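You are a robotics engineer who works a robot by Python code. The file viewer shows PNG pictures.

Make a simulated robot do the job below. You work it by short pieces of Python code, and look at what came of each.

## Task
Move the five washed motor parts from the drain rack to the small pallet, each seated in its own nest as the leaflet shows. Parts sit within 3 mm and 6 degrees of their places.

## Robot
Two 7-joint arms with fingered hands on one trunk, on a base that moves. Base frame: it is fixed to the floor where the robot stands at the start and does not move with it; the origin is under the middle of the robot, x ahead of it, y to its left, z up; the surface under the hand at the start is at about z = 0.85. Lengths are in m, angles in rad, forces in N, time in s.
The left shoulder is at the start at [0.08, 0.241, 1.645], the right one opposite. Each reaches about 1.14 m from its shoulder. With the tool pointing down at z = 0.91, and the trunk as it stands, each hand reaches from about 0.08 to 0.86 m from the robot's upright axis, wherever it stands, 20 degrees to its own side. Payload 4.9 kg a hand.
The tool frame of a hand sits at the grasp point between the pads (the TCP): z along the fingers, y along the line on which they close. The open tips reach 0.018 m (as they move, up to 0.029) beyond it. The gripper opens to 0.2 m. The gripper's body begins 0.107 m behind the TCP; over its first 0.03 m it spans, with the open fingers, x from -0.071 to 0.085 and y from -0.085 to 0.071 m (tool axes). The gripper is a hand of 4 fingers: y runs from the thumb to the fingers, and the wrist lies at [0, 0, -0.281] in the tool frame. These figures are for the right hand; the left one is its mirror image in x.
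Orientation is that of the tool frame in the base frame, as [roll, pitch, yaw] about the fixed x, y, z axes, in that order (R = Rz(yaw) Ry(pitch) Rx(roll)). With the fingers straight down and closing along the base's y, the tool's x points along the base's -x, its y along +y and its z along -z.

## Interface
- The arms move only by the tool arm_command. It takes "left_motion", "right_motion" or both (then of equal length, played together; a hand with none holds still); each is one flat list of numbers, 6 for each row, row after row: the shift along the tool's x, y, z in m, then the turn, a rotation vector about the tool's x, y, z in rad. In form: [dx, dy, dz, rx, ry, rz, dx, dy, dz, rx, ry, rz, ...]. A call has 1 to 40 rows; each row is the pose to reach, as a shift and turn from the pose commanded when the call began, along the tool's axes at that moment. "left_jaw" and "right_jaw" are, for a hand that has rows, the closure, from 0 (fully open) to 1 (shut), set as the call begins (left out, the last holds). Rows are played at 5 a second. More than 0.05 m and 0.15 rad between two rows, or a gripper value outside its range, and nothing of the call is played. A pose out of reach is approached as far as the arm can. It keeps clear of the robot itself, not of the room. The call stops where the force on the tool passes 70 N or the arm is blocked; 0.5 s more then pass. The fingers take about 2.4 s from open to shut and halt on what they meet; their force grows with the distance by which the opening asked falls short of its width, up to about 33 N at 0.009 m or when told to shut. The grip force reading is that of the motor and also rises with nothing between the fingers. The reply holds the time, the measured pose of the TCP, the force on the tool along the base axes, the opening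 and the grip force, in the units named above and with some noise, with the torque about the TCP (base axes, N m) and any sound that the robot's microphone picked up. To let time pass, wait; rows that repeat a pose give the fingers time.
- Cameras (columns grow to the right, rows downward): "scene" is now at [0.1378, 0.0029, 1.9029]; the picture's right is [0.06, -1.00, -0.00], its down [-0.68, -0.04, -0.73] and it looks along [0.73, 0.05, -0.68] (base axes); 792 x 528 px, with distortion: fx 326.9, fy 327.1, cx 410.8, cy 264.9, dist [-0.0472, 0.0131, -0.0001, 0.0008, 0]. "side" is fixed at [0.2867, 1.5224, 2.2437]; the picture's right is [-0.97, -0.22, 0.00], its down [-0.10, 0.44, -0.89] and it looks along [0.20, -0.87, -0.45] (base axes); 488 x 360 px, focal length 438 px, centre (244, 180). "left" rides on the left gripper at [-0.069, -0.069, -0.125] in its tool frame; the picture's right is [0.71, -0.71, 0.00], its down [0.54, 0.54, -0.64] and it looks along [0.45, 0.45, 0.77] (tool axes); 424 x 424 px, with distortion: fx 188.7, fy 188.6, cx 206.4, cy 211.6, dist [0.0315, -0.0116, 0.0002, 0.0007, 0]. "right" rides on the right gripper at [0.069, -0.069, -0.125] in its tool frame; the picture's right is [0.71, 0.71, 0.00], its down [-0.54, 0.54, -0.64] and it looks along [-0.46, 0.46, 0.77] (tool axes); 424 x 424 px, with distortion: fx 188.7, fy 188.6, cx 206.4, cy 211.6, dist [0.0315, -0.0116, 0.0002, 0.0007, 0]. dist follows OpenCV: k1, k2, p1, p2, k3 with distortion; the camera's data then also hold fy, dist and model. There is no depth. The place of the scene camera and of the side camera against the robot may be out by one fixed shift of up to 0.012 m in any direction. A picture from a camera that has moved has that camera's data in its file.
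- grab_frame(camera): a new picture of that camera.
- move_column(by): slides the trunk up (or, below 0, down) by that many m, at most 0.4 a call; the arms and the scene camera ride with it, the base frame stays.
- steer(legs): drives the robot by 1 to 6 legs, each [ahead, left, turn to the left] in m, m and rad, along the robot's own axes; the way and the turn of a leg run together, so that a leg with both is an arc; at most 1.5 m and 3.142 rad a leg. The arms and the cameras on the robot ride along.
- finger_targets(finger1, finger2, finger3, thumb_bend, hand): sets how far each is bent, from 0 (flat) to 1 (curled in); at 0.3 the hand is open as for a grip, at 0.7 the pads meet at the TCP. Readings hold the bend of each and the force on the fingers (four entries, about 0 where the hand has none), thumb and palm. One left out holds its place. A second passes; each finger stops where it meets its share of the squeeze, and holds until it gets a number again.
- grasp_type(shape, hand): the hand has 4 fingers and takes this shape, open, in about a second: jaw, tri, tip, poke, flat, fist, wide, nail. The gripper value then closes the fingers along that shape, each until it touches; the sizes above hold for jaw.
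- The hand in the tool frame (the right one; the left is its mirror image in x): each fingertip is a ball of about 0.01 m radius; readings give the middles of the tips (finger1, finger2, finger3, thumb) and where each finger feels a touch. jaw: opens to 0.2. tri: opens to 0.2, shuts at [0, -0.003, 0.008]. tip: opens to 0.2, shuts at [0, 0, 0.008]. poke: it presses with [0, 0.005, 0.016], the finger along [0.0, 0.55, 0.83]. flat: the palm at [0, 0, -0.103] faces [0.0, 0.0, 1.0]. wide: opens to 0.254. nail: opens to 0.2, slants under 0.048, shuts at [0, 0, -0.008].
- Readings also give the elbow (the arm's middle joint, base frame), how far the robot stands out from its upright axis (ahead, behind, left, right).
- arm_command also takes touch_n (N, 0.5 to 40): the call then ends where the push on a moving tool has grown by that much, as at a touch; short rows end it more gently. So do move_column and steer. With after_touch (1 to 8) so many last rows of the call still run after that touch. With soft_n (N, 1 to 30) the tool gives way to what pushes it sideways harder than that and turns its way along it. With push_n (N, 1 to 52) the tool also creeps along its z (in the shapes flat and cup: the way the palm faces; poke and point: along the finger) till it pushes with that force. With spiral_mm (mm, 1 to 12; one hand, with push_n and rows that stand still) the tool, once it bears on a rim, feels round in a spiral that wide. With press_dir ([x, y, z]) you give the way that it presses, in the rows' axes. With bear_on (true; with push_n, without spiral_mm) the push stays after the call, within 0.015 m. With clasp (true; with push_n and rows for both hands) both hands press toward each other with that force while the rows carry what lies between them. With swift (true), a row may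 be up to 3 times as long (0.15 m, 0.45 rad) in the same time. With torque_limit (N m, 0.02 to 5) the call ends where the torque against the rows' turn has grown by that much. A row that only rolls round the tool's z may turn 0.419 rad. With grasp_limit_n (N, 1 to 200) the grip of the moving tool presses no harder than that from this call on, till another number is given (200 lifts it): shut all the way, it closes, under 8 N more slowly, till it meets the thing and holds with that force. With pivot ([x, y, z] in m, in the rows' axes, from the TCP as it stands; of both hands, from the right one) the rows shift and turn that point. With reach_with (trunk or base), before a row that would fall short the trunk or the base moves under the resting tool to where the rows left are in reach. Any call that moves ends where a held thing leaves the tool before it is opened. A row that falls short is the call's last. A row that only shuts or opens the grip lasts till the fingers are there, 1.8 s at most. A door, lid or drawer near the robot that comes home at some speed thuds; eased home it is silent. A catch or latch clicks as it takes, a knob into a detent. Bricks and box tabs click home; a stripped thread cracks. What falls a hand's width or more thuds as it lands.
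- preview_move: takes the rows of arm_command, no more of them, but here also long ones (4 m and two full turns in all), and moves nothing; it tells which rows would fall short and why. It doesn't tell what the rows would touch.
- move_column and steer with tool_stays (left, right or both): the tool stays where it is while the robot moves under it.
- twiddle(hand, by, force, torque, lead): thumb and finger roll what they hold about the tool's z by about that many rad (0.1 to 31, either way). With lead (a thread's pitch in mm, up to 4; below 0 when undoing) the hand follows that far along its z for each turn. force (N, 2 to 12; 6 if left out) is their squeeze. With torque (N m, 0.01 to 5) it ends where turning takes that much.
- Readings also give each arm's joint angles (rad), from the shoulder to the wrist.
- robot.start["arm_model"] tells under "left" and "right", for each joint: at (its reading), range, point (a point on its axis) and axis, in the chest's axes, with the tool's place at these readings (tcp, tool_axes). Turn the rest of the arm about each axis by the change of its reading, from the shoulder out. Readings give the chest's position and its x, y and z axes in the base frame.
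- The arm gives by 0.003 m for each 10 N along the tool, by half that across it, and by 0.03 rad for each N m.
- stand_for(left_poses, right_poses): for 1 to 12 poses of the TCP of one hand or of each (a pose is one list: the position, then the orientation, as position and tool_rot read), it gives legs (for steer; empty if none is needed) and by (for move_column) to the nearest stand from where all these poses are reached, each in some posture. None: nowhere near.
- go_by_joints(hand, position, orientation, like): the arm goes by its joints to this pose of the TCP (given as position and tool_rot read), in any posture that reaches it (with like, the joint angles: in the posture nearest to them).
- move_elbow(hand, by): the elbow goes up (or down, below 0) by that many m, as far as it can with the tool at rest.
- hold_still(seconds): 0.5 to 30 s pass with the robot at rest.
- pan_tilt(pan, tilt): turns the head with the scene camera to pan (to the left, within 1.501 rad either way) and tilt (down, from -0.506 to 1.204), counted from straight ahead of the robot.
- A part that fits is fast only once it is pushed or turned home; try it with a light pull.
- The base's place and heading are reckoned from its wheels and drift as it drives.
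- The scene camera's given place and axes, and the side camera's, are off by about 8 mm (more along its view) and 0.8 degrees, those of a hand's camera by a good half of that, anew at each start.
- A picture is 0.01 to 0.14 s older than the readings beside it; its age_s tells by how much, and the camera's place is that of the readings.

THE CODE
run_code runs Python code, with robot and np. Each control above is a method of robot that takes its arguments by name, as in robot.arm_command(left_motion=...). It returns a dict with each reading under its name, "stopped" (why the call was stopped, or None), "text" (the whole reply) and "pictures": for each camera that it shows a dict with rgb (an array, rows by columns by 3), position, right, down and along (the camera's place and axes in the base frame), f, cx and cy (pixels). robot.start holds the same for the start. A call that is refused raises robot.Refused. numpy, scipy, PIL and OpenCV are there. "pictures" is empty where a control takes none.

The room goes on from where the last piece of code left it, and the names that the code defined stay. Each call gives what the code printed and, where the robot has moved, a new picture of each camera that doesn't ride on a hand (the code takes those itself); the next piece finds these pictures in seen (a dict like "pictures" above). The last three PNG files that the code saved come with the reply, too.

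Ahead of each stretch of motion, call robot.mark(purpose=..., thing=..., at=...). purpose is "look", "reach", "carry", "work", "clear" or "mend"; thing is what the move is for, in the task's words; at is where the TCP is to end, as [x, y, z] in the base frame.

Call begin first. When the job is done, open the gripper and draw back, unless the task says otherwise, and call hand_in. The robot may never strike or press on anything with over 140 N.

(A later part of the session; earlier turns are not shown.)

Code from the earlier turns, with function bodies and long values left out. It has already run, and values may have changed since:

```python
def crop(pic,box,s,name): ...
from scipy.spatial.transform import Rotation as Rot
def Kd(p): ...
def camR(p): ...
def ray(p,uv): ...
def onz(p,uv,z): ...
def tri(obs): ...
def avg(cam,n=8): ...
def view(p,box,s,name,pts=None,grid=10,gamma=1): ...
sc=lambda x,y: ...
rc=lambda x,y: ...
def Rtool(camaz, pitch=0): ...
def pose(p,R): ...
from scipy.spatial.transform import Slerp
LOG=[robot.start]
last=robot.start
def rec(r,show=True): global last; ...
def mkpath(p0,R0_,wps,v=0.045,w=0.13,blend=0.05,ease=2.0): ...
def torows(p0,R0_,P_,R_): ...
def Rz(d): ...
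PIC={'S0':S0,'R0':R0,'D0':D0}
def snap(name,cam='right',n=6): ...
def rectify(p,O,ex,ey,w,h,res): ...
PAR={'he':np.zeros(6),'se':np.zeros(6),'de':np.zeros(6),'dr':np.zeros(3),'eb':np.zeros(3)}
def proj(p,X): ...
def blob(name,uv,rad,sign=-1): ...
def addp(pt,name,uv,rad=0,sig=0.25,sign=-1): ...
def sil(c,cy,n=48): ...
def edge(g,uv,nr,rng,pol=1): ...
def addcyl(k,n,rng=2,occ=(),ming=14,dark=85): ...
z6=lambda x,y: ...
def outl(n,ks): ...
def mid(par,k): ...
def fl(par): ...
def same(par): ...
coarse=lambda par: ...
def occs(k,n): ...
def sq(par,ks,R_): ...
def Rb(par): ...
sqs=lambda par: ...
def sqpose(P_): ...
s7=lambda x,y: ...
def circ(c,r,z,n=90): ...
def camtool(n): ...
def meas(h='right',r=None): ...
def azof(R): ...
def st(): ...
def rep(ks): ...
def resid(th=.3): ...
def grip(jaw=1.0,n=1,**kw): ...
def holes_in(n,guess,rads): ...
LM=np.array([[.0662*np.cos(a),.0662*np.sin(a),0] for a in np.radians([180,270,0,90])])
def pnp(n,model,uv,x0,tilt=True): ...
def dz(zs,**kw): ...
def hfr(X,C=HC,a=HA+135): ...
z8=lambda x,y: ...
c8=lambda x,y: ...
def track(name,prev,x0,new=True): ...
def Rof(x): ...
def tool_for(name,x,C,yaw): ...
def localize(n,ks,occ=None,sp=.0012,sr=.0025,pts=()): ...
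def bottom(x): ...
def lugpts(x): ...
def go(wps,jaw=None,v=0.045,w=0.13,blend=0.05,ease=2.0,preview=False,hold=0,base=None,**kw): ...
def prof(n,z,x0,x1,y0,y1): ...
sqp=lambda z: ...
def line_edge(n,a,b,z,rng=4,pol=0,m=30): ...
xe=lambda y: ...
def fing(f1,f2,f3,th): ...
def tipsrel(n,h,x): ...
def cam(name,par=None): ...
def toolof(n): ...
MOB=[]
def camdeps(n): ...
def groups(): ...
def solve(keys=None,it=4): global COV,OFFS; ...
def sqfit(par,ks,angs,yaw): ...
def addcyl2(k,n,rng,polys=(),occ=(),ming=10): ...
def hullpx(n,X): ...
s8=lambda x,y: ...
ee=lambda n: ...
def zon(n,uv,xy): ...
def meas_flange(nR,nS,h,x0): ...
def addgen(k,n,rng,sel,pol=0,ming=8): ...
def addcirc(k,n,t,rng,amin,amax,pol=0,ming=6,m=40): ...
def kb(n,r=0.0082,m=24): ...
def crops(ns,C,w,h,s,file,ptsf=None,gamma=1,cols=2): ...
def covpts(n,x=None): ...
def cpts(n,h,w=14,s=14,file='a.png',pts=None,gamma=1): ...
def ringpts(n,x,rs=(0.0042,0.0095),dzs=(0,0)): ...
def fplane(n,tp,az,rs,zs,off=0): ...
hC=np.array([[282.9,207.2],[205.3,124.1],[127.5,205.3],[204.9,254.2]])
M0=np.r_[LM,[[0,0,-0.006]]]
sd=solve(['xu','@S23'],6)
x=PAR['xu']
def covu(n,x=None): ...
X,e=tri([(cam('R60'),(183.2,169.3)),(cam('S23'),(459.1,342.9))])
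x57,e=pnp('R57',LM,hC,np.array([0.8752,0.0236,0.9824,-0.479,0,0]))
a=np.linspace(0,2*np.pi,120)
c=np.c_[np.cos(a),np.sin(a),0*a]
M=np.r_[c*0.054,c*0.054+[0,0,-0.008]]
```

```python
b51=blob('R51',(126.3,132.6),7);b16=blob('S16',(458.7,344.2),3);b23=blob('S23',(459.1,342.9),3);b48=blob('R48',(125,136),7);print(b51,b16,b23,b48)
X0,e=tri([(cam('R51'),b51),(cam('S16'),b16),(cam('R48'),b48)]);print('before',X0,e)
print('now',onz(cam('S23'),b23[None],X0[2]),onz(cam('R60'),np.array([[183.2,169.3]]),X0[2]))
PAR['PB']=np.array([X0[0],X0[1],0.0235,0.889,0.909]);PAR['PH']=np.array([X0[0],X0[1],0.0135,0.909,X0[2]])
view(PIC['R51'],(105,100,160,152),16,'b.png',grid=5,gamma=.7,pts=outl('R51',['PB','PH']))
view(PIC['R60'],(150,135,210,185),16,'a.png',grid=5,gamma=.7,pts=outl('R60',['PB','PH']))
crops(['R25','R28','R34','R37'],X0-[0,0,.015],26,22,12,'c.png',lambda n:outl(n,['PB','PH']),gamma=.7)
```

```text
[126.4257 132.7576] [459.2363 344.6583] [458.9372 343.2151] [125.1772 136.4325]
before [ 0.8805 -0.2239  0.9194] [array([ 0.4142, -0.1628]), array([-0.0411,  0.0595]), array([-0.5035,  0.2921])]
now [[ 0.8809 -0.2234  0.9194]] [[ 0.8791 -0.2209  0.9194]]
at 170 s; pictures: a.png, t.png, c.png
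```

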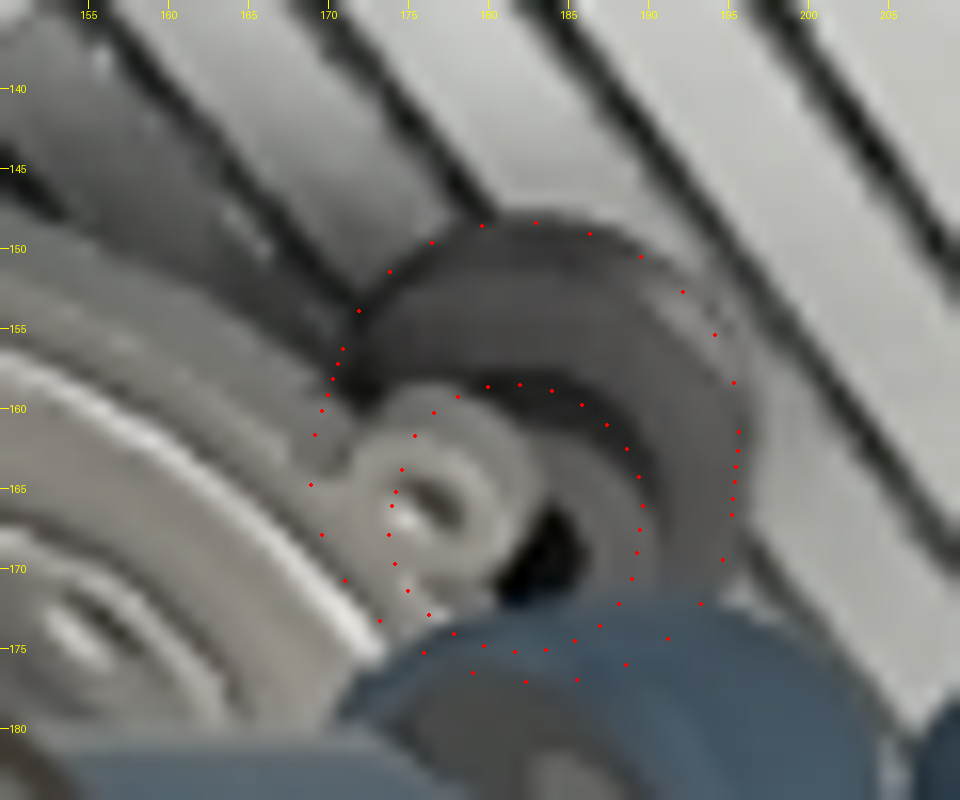

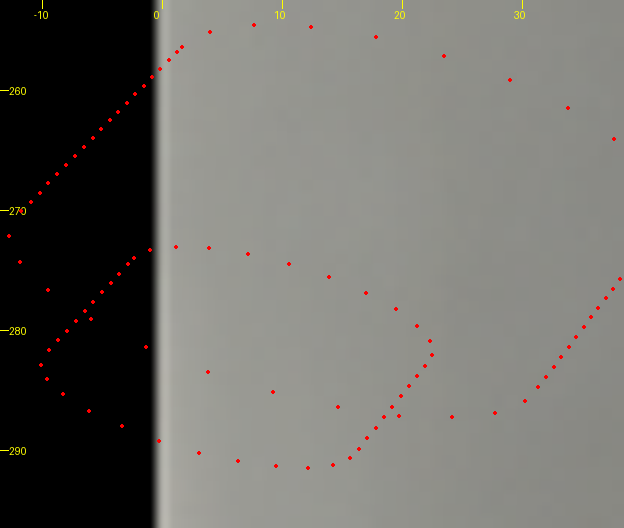

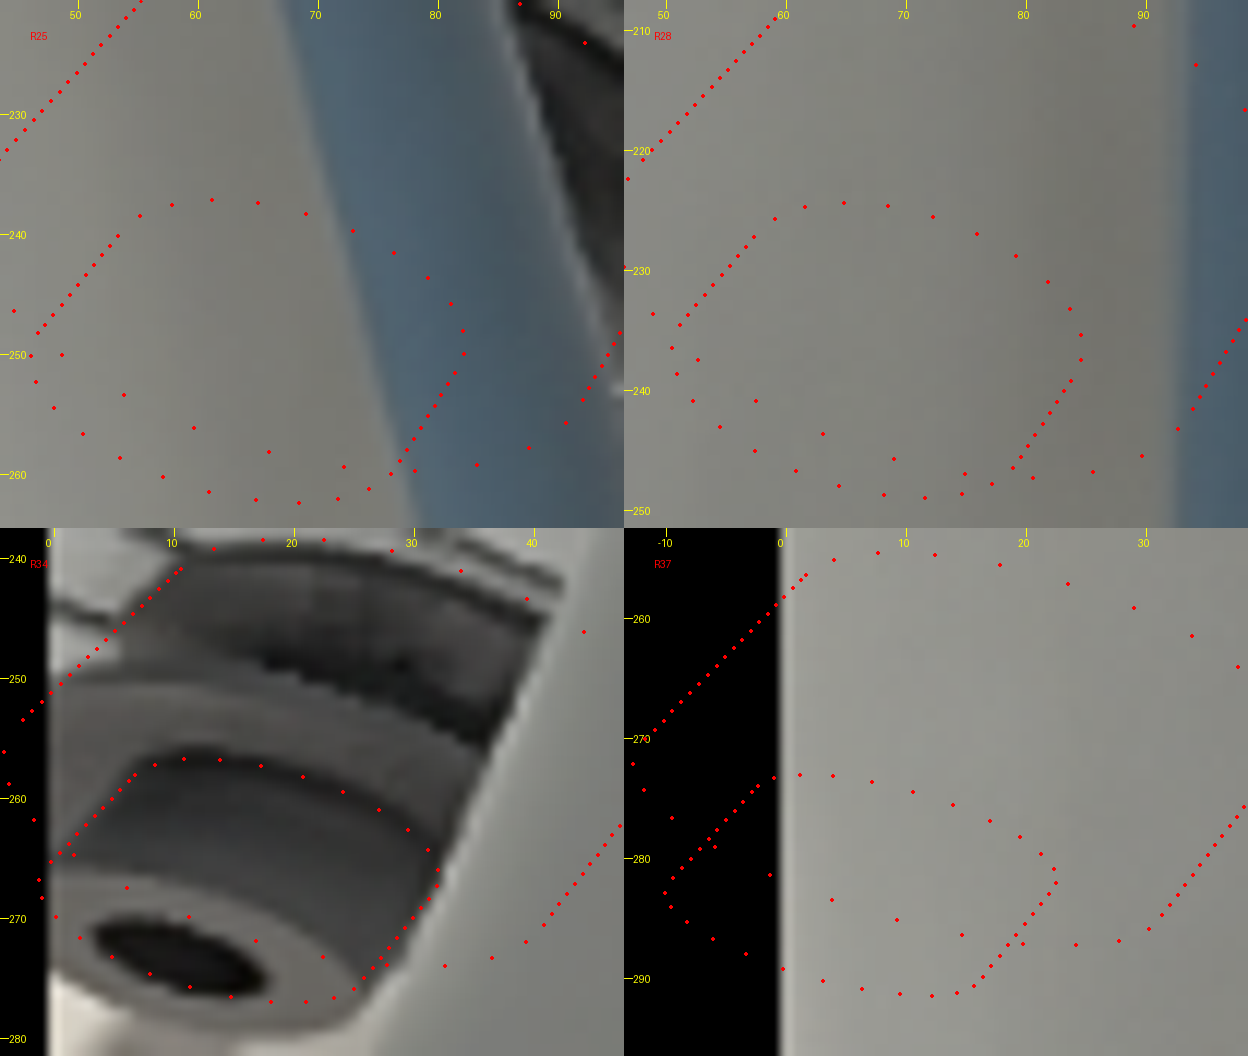

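```python
PAR['PB']=np.array([0.8795,-0.2232,0.0235,0.889,0.908]);PAR['PH']=np.array([0.8795,-0.2232,0.0135,0.908,0.9225])
def fpoly(rt):
    # finger centre line (r,z tool) for tip radius rt
    if rt>0.13: return np.array([[0.146,-0.012],[0.128,-0.028],[0.098,-0.056],[0.055,-0.105]])
    kn=np.interp(rt,[0.01,0.062,0.11],[0.052,0.088,0.105]);dj=np.interp(rt,[0.01,0.062,0.11],[0.028,0.079,0.115])
    return np.array([[rt,0.008],[dj,-0.007],[kn,-0.045],[0.055,-0.105]])
def handpts(rts):
    o=[]
    for u,rt in zip([(1,0),(0,1),(-1,0),(0,-1)],rts):
        P=fpoly(rt)
        for i in range(3):
            for t in np.linspace(0,1,5): r,z=P[i]*(1-t)+P[i+1]*t;o.append((u[0]*r,u[1]*r,z,0.011 if (i==0 and t==0) else 0.013))
        o.append((u[0]*0.058,u[1]*0.058,-0.13,0.027))
    o+= [(0,0,-0.16,0.06),(0,0,-0.22,0.04),(0,0,-0.281,0.05),(0.069,-0.069,-0.13,0.022)]
    return np.array(o)
CYLS={'housing':(0.8395,-0.502,0.068,0.89,1.001),'box':(0.775,-0.502,0.036,0.93,0.99),'T1':PAR['T1'],'T2':PAR['T2'],'rotorcore':(0.6804,-0.5844,0.027,0.87,1.005),'rotorshaft':(0.6804,-0.5844,0.009,0.87,1.067),'sleeve':(0.8885,-0.1056,0.017,0.88,0.9436),'peg':(0.876,0.0235,0.0175,0.88,0.933),'PB':PAR['PB'],'PH':PAR['PH'],'PD':(0.6787,-0.4644,0.018,0.87,0.884),'PDpin':(0.6787,-0.4644,0.006,0.87,0.915)}
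def clear(P_,R_,pts):
    out={}
    for i,(p,R) in enumerate(zip(P_,R_)):
        W=pts[:,:3]@R.T+p;r=pts[:,3];D={}
        for k,(x,y,rr,z0,z1) in CYLS.items():
            D[k]=np.hypot(np.maximum(np.hypot(W[:,0]-x,W[:,1]-y)-rr,0),np.maximum(W[:,2]-z1,0))-r
        def box(lo,hi): return np.linalg.norm(np.maximum(np.maximum(np.array(lo)-W,W-np.array(hi)),0),axis=1)-r
        D['rack']=box((0.633,-0.30,0.8),(0.945,0.09,0.889));D['table']=box((0.58,-1,0.8),(1.3,0.2,0.856));D['pallet']=box((0.63,-0.83,0.8),(0.94,-0.405,0.8717));D['flange']=box((0.798,-0.792,0.8),(0.928,-0.662,0.901))
        nl=np.array([-0.871,0,0.491]);q=W-[0.989,0,0.8545];s=q@[0.491,0,0.871]
        D['leaflet']=np.sqrt(np.maximum(q@nl,0)**2+np.maximum(s-0.30,0)**2+np.maximum(np.abs(W[:,1]+0.23)-0.21,0)**2)-r
        for k,d in D.items():
            if k not in out or d.min()<out[k][0]: out[k]=(round(float(d.min()),4),i,int(d.argmin()))
    return dict(sorted(out.items(),key=lambda a:a[1][0])[:6])
xu=PAR['xu'];Ru=Rof(xu);nU=Ru[:,2];dU=Ru[:,0]
E=xu[:3]-0.0662*dU-0.004*nU
Rp=np.c_[np.cross(-nU,dU),-nU,dU]
pPre=E-0.045*dU+0.004*nU
p0,R0=meas()
Rm=Slerp([0,1],Rot.from_matrix([R0,Rp]))(0.8).as_matrix()
wps=[((0.795,-0.245,1.02),Rm),(pPre,Rp)]
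P_,R_=mkpath(p0,R0,wps,v=0.03,w=0.13)
print(len(P_),clear(P_,R_,handpts([0.146,0.02,0.146,0.02])))
print(clear([E-0.008*dU+0.004*nU],[Rp],handpts([0.146,0.02,0.146,0.02])))
go(wps,v=0.03,preview=True)
```

```text
16 {'T1': (0.0233, 15, 0), 'PH': (0.0287, 15, 16), 'PB': (0.0304, 15, 17), 'rack': (0.0306, 15, 25), 'housing': (0.0345, 15, 0), 'sleeve': (0.0474, 15, 32)}
{'PH': (-0.0033, 0, 16), 'PB': (-0.0002, 0, 18), 'sleeve': (0.0113, 0, 32), 'rack': (0.0129, 0, 25), 'T1': (0.031, 0, 1), 'housing': (0.0392, 0, 0)}
16 every row is in reach
right fingertips at the last pose, as now bent (base frame): [[0.847, -0.255, 0.958], [0.84, -0.242, 0.948], [0.845, -0.23, 0.957], [0.851, -0.241, 0.97]]
at 170 s; pictures: scene, side
```

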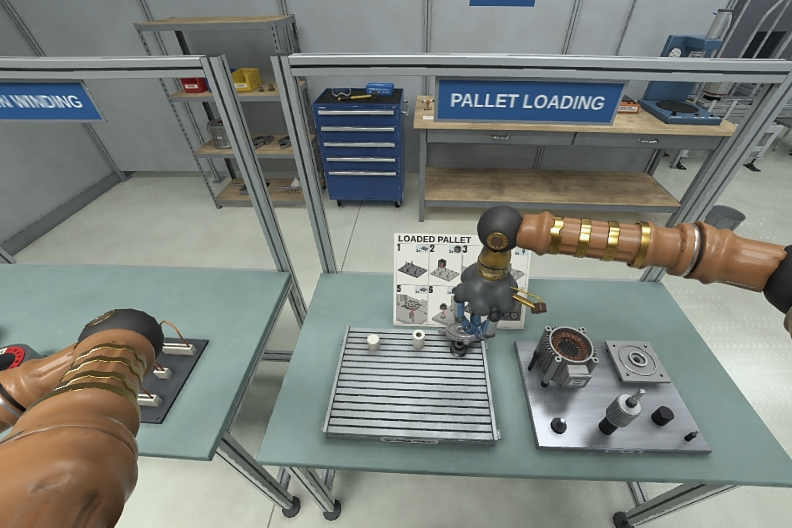

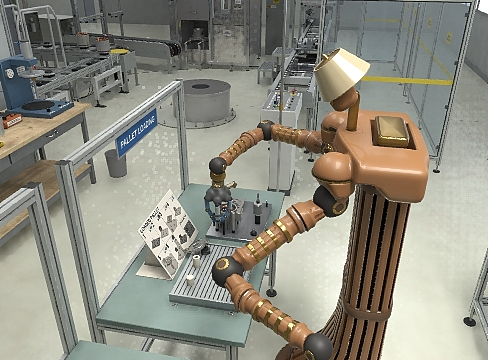

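```python
robot.mark(purpose='mend',thing='round end cover',at=(E-0.008*dU).round(4).tolist())
rec(robot.grasp_type(shape='tip',hand='right'))
go(wps,v=0.03,jaw=0.89,hold=1,grasp_limit_n=200)
print(last['right_fingertips'],last['right_elbow'],last['right_joint angles'])
p,R=meas();print(p-pPre,Rot.from_matrix(Rp.T@R).as_rotvec())
snap('R61',n=6);snap('S24','scene',n=8)
view(PIC['R61'],(0,0,424,424),2.5,'a.png',grid=20,pts=covu('R61'))
view(PIC['S24'],(425,305,505,375),13,'b.png',grid=5,pts=covu('S24'))
```

```text
t 171.1 stop None | p [0.8134, -0.2465, 1.0927] rot [3.136, 0.01, -2.945] F [0.4, 0.7, -0.5] M [-0.02, -0.01, 0.0] w 0.1904 g 0.0 ff [0.0, 0.0, 0.1, 0.0, 0.1, 0.0]
t 175.1 stop None | p [0.837, -0.2421, 0.9616] rot [-2.069, 0.01, -1.528] F [-0.1, -0.5, 0.4] M [-0.01, -0.02, 0.02] w 0.0204 g 0.0 ff [0.0, 0.1, 0.0, 0.0, 0.0, 0.0]
   >> right joints allow a turn about the tool's z of: [5.236, -2.269]
[[0.144, -0.0002, -0.0118], [0.0, 0.0178, 0.0069], [-0.1433, -0.0005, -0.0097], [0.0006, -0.0192, 0.0068]] [0.6762, -0.5605, 1.3663] [0.508, 1.424, -2.496, 2.128, -0.155, -1.515, -0.855]
[-0.0001 -0.0003 -0.0008] [0.0001 0.003  0.0018]
at 175 s; pictures: scene, side, a.png, b.png
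```

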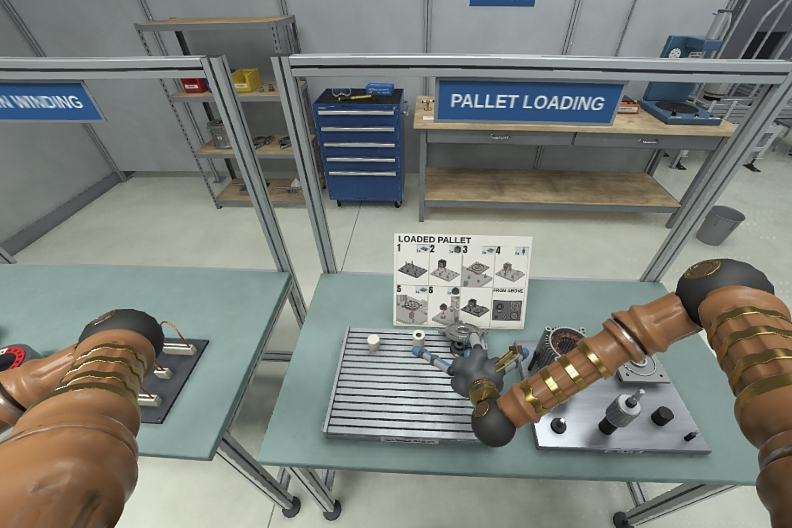

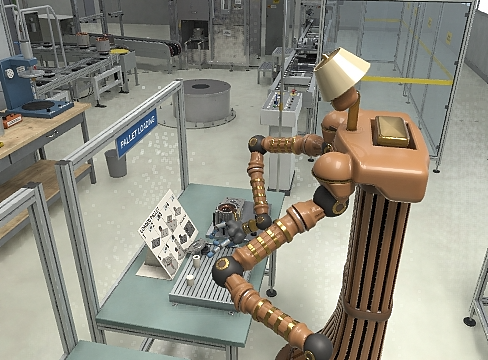

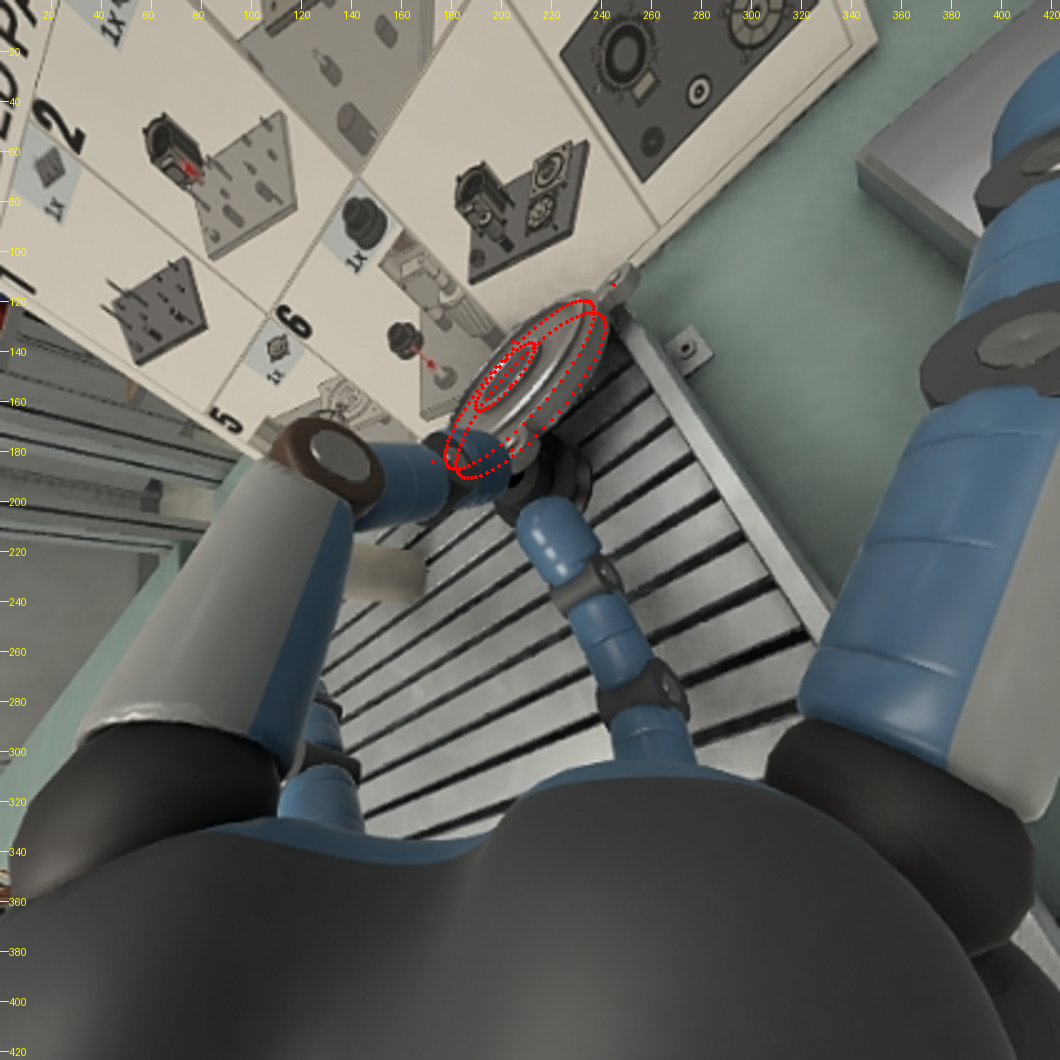

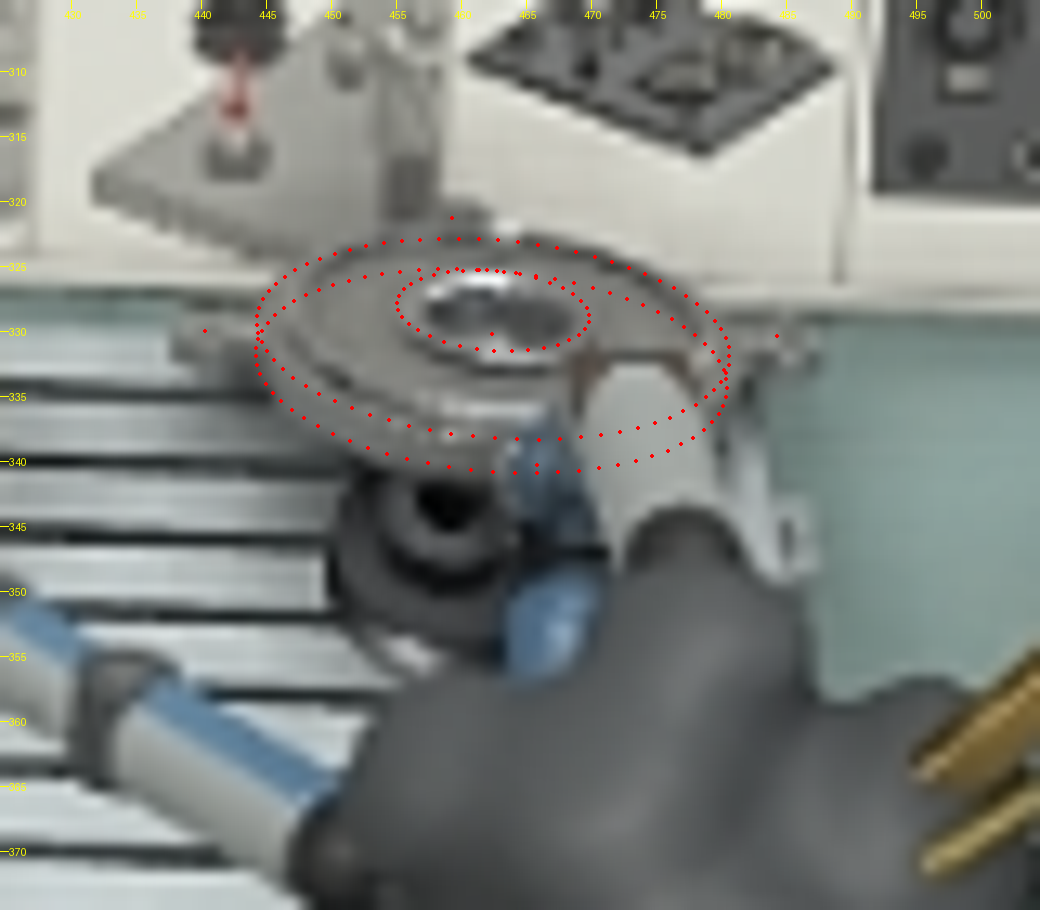

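```python
def earpts(n,x,zs=(0,-0.008),idx=(0,1,2,3)):
    a=np.linspace(0,2*np.pi,20,endpoint=False);c=np.c_[np.cos(a),np.sin(a),0*a]
    M=np.concatenate([np.r_[LM[i]+c*0.0087+[0,0,zs[0]],LM[i]+c*0.0087+[0,0,zs[1]],LM[i]+c[::2]*0.0037] for i in idx]);return proj(cam(n),M@Rof(x).T+x[:3])
def ballpts(n,cs,r=0.011):
    c=camtool(n);o=[]
    for q in cs:
        d=np.array(q)-c['position'];d/=np.linalg.norm(d);u=np.cross(d,[1,0,0]);u/=np.linalg.norm(u);w=np.cross(d,u);a=np.linspace(0,2*np.pi,30)
        o.append(proj(c,np.array(q)+r*(np.outer(np.cos(a),u)+np.outer(np.sin(a),w))))
    return np.concatenate(o)
view(PIC['R61'],(170,100,262,230),9,'a.png',grid=5,gamma=.7,pts=np.r_[earpts('R61',xu,idx=(0,1)),outl('R61',['PH']),ballpts('R61',[(0,0.0192,0.007),(0,-0.0192,0.007)])])
view(PIC['R61'],(188,158,232,205),22,'b.png',grid=5,gamma=.7)
view(PIC['R61'],(228,98,262,132),22,'c.png',grid=5,gamma=.7)
```

```text
at 175 s; pictures: a.png, b.png, c.png
```

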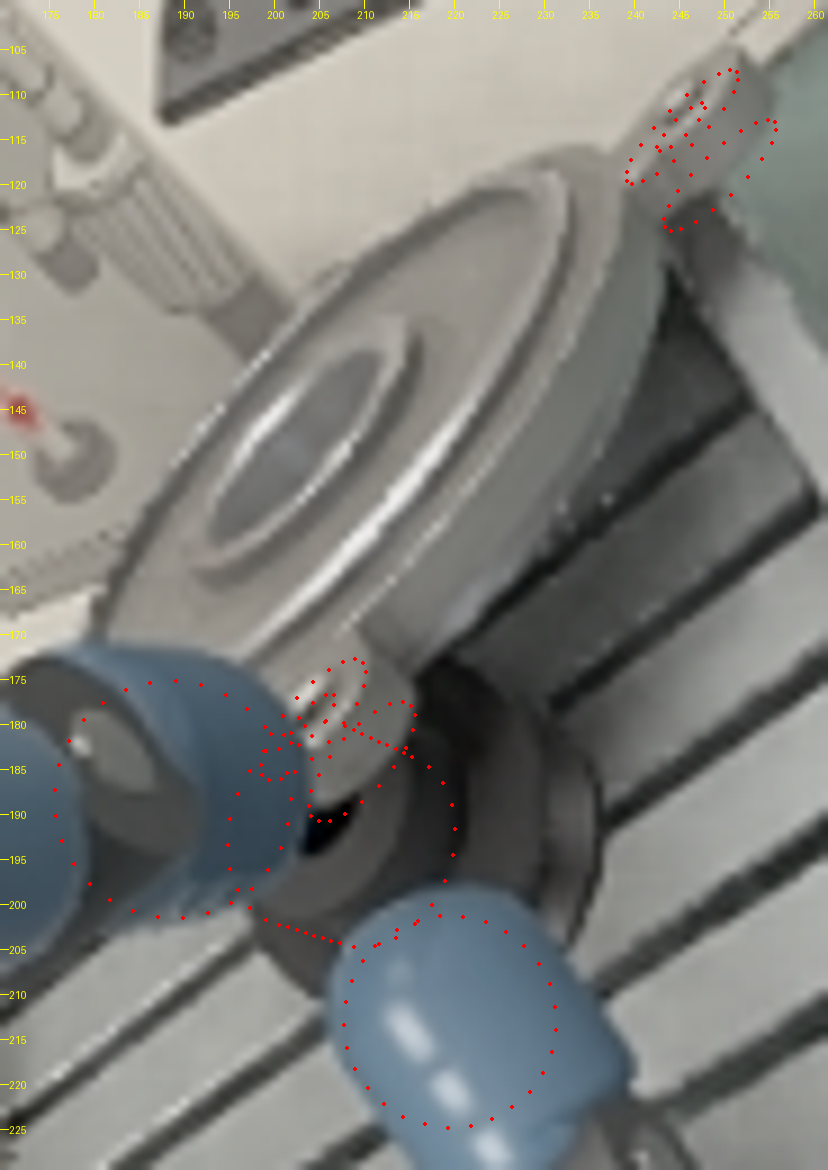

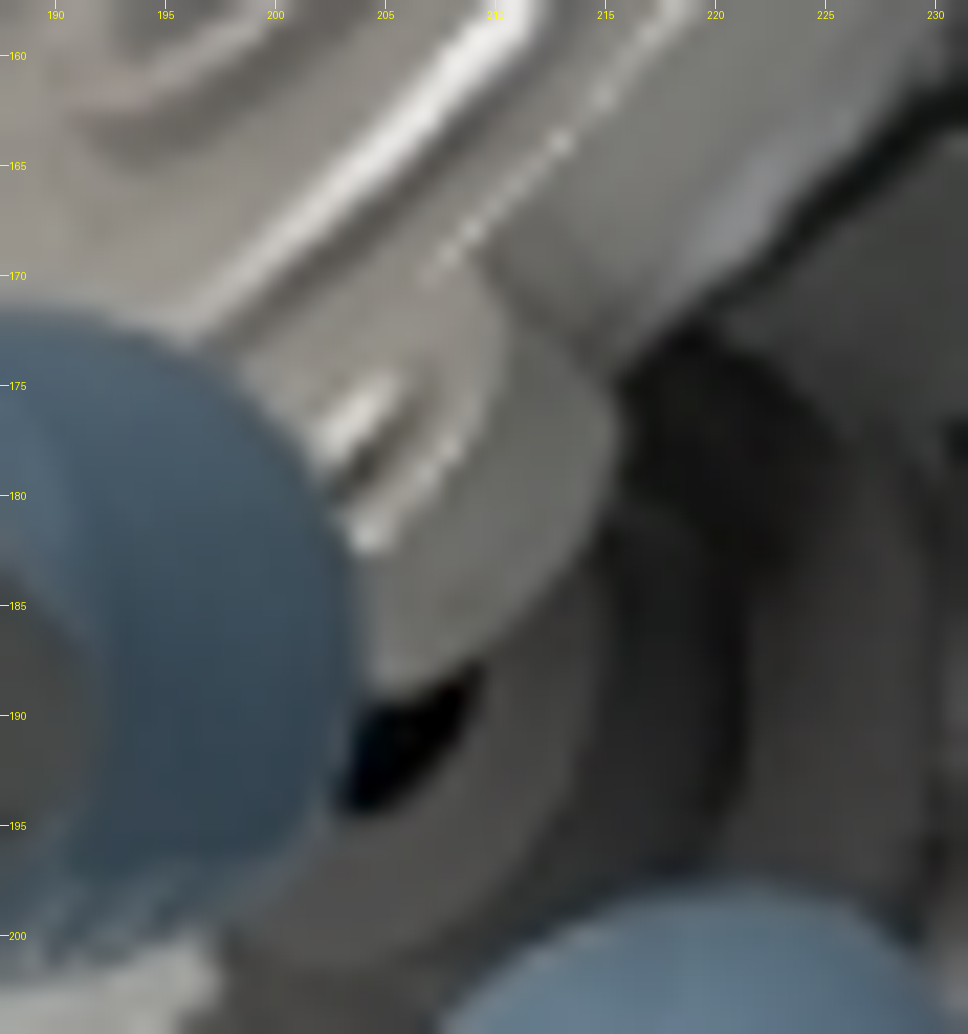

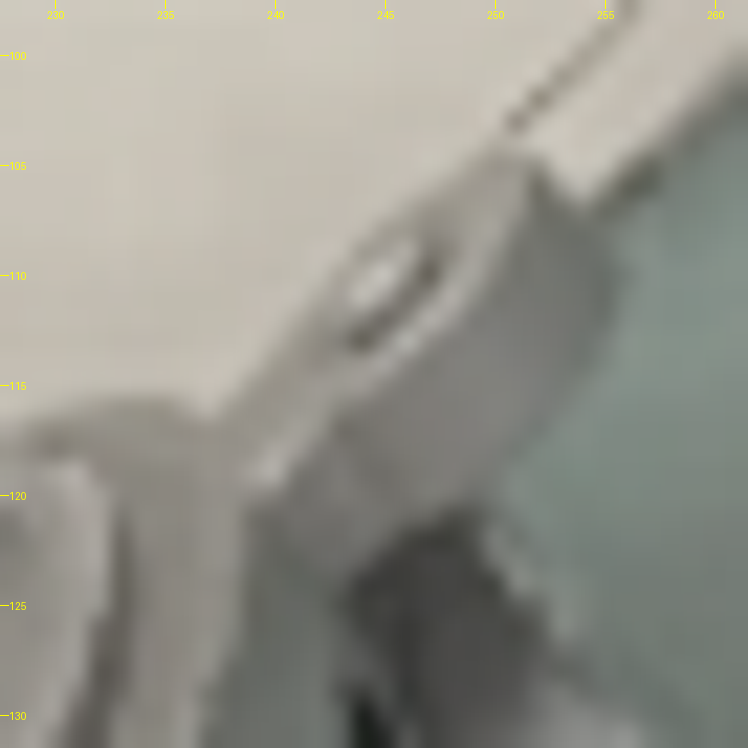

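```python
camdeps('R61');camdeps('S24')
MOB.append(('xu','R61',M0[[0,1]],np.array([[204.3,177.6],[245.3,111.0]]),.4))
MOB.append(('xu','S24',M0[[1,2]],np.array([[484.4,329.6],[459.7,321.0]]),.6))
addcyl2('PD','S24',1.3);addcyl2('CP','S24',1.3);addcyl2('CS','S24',1.3)
sd=solve(['xu','@S23','@S24','@R60','@R61'],5);xu=PAR['xu'];print(xu,np.degrees(xu[3:]),sd['xu'],PAR['@R61'],PAR['@R60'])
Ru=Rof(xu);nU=Ru[:,2];dU=Ru[:,0];E=xu[:3]-0.0662*dU-0.004*nU
tp,tR=toolof('R61');print('ear in tool',tR.T@(E-tp),'normal',tR.T@nU,'dir',tR.T@dU)
def rings(n,x,L,m=48):
    a=np.linspace(0,2*np.pi,m,endpoint=False);c=np.c_[np.cos(a),np.sin(a),0*a]
    return proj(cam(n),np.concatenate([c*r+[0,0,z] for r,z in L])@Rof(x).T+x[:3])
L=[(0.056,0),(0.056,-0.008),(0.0185,0.004),(0.023,0.004),(0.047,0.003)]
view(PIC['R61'],(170,100,262,200),11,'a.png',grid=5,gamma=.9,pts=np.r_[earpts('R61',xu,idx=(0,1)),rings('R61',xu,L)])
view(PIC['R60'],(115,135,195,190),13,'b.png',grid=5,gamma=.9,pts=np.r_[earpts('R60',xu,idx=(0,1)),rings('R60',xu,L)])
view(PIC['S24'],(435,314,492,348),18,'c.png',grid=5,gamma=.9,pts=rings('S24',xu,L,24))
```

```text
rms 0.235 n=362
[ 0.9354 -0.2376  0.9101  0.0485 -0.0242  0.4965] [ 2.7779 -1.3845 28.449 ] [0.0015 0.0006 0.002  0.0107 0.013  0.0106] [-0.0006  0.0008 -0.0004  0.0007  0.0009  0.0009] [ 0.0002 -0.0002  0.0001 -0.0004 -0.0007  0.0001]
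ear in tool [0.0009 0.0021 0.0452] normal [-0.0105 -0.9999 -0.0027] dir [ 0.0022 -0.0028  1.    ]
at 175 s; pictures: a.png, b.png, c.png
```

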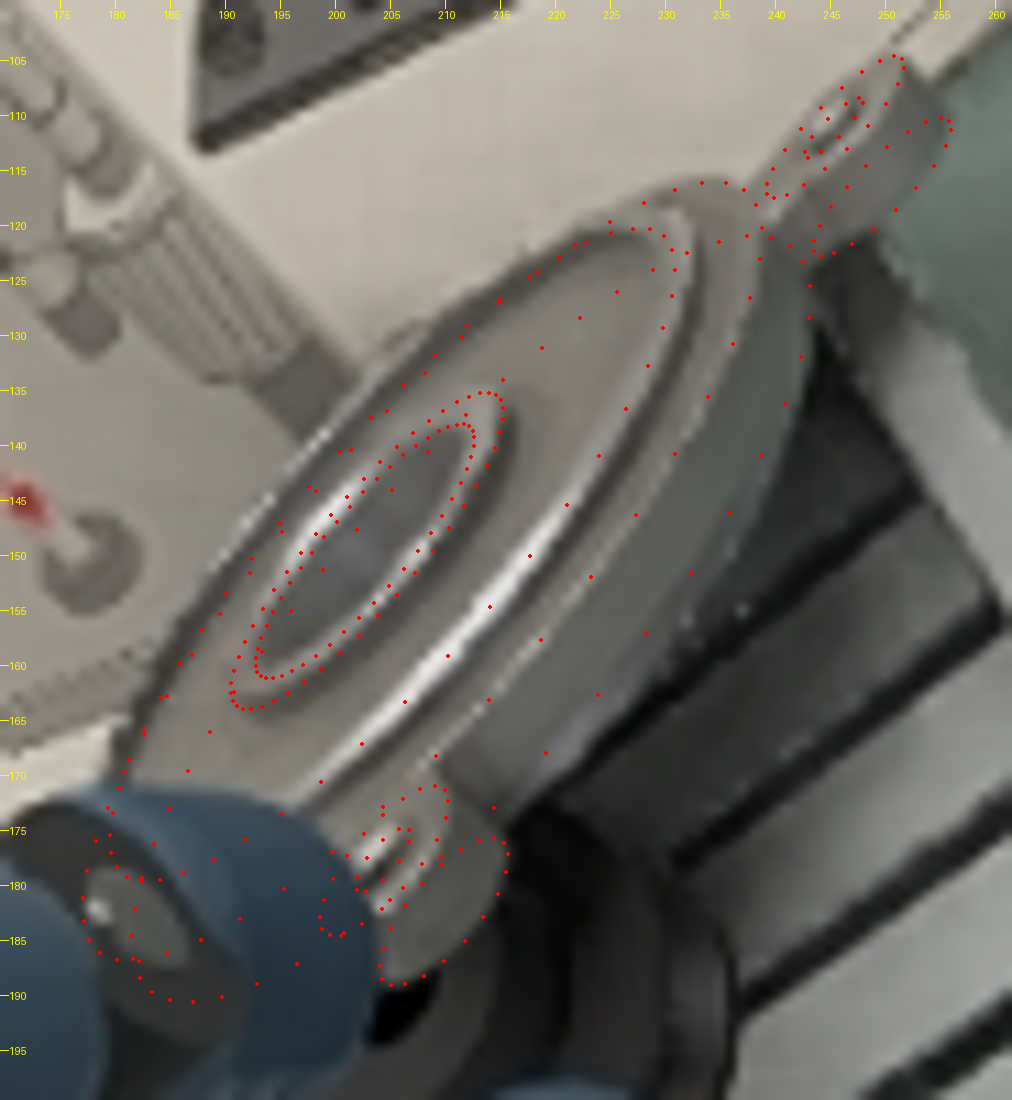

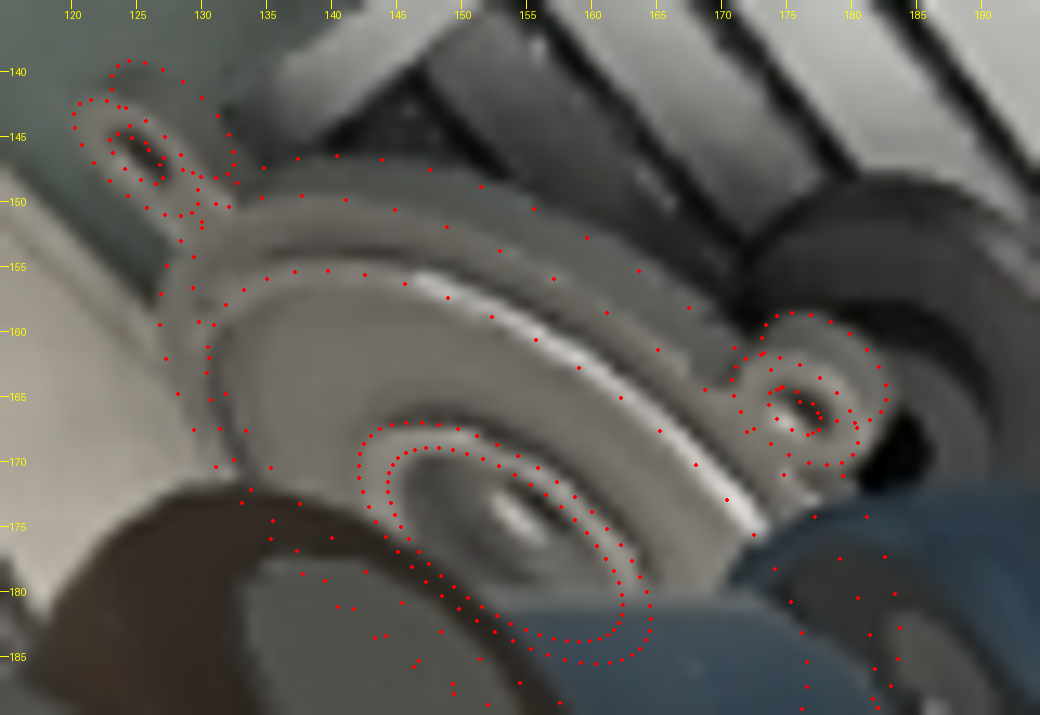

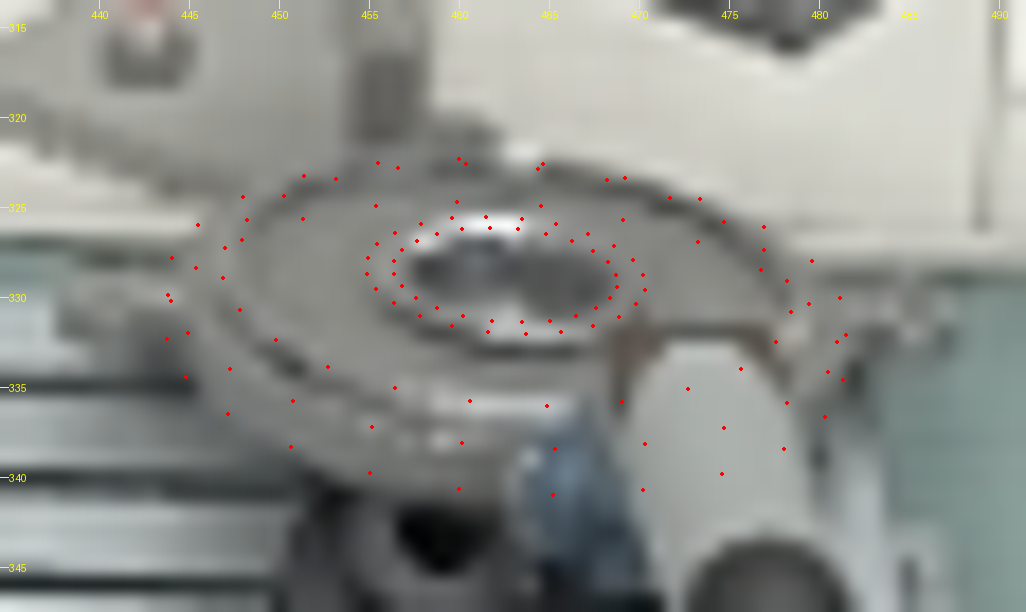

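```python
PAR['PG']=np.array([0.8765,0.0238,0.0155,0.889,0.932])
PAR['SL']=np.array([0.8885,-0.1056,0.017,0.889,0.9436])
view(PIC['S24'],(360,325,430,360),15,'a.png',grid=5,pts=outl('S24',['PG','SL']))
crops(['R25','R28','R34','R37'],[0.8765,0.0238,0.905],22,18,14,'b.png',lambda n:outl(n,['PG']),gamma=.5)
view(PIC['R61'],(185,130,222,168),26,'c.png',grid=5,pts=rings('R61',xu,[(0.0165,0.004),(0.0175,0.004)],16))
```

```text
at 175 s; pictures: t.png, b.png, c.png
```

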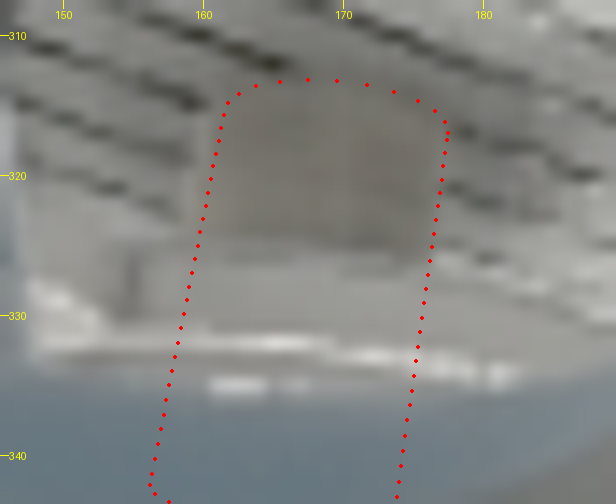

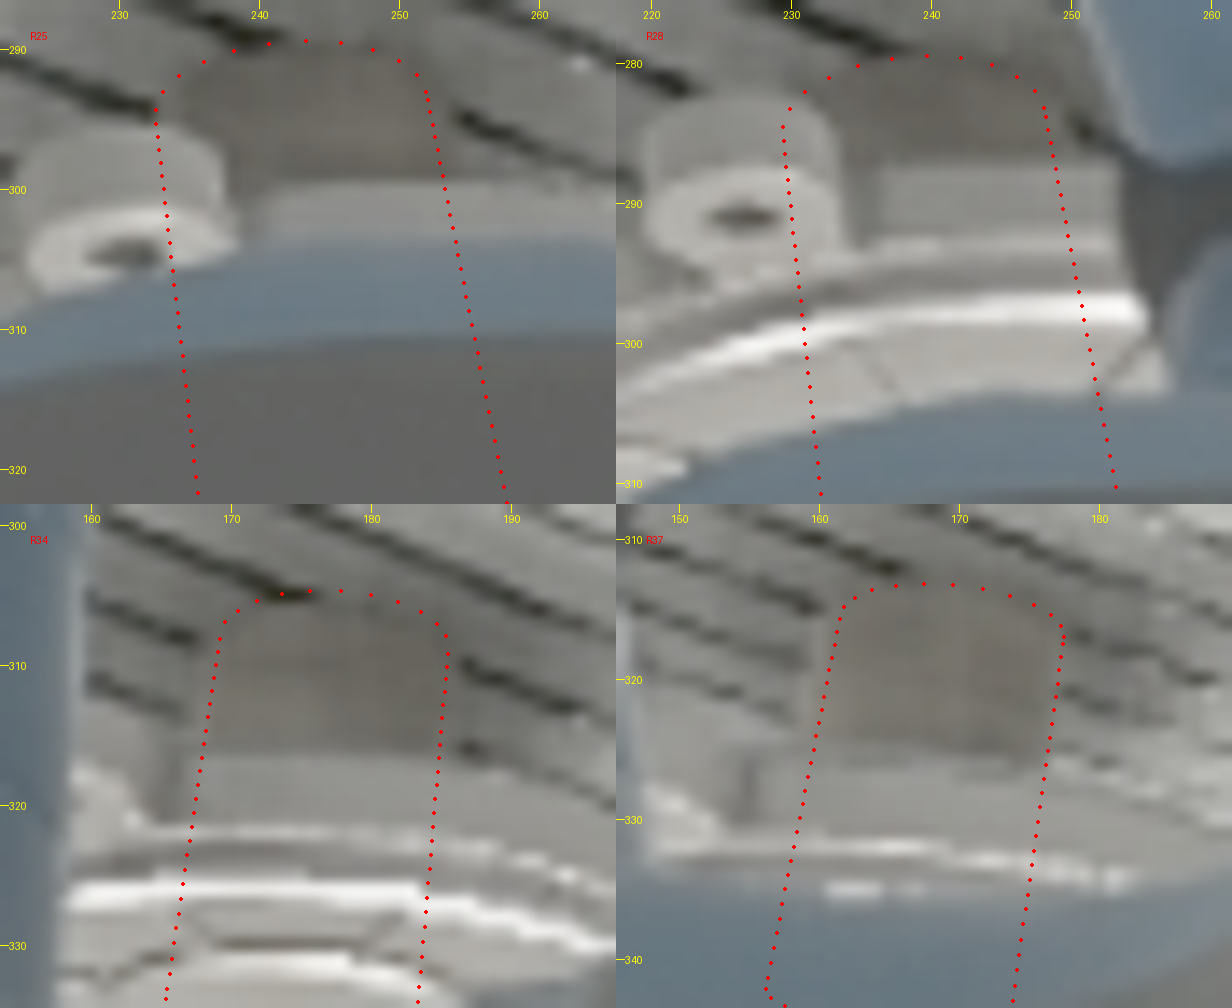

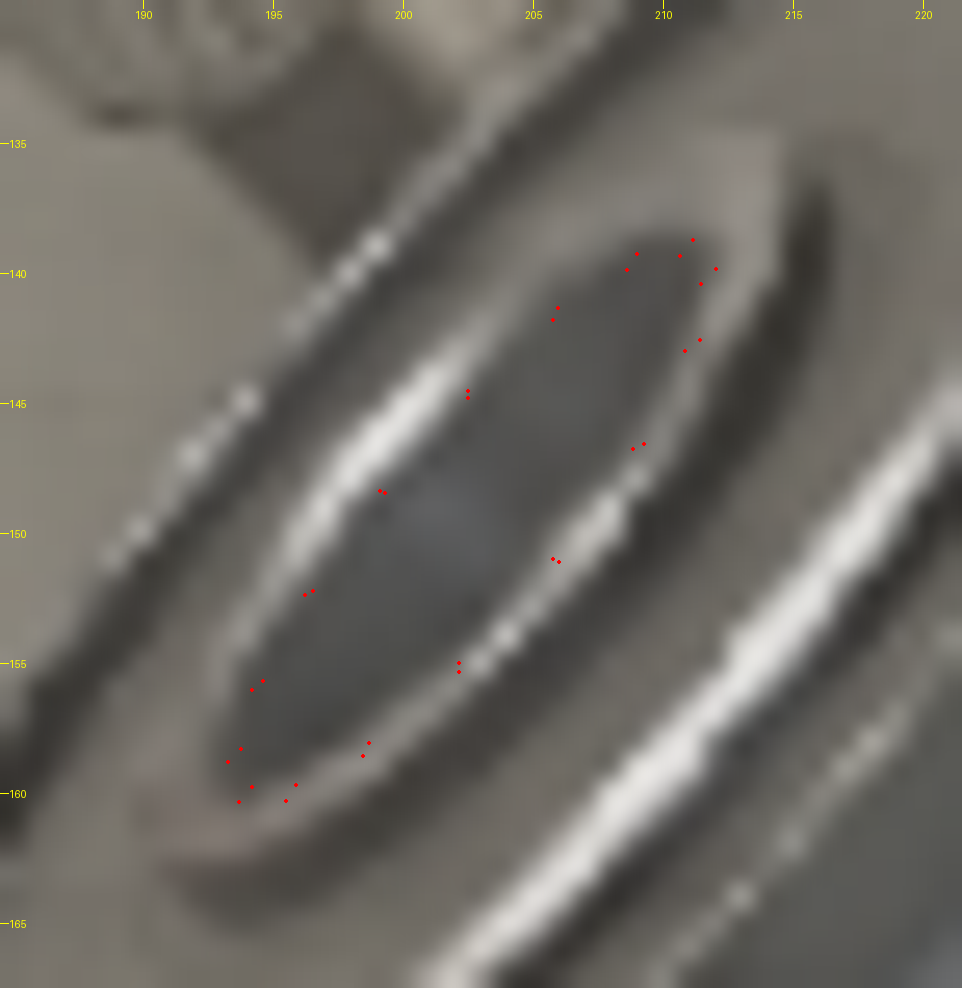

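```python
rows=[[0.0004,-0.0003,0.005],[0.0009,-0.0006,0.012],[0.0009,-0.001,0.020],[0.0009,-0.0013,0.027],[0.0009,-0.003,0.032],[0.0009,-0.006,0.036],[0.0009,-0.008,0.0385]]
rows=np.c_[np.array(rows),np.zeros((len(rows),3))]
rec(robot.arm_command(right_motion=rows.ravel().tolist(),touch_n=6))
print(last['right_fingertips'])
snap('R62',n=6);snap('S25','scene',n=8)
view(PIC['R62'],(160,90,280,235),7,'a.png',grid=5,gamma=.8,pts=earpts('R62',xu,idx=(0,1)))
view(PIC['S25'],(425,305,505,375),13,'b.png',grid=5)
```

```text
t 177.3 stop None | p [0.8748, -0.2413, 0.9499] rot [-2.072, 0.009, -1.526] F [0.0, -0.7, -0.2] M [-0.02, -0.02, 0.03] w 0.0226 g 0.2 ff [0.0, 1.9, 0.0, 0.0, 0.0, 0.0]
   >> right joints allow a turn about the tool's z of: [5.411, -2.269]
[[0.146, -0.001, -0.0127], [0.0005, 0.0211, 0.0077], [-0.1443, 0.0006, -0.0107], [0.0005, -0.0202, 0.0081]]
at 177 s; pictures: scene, side, a.png, b.png
```

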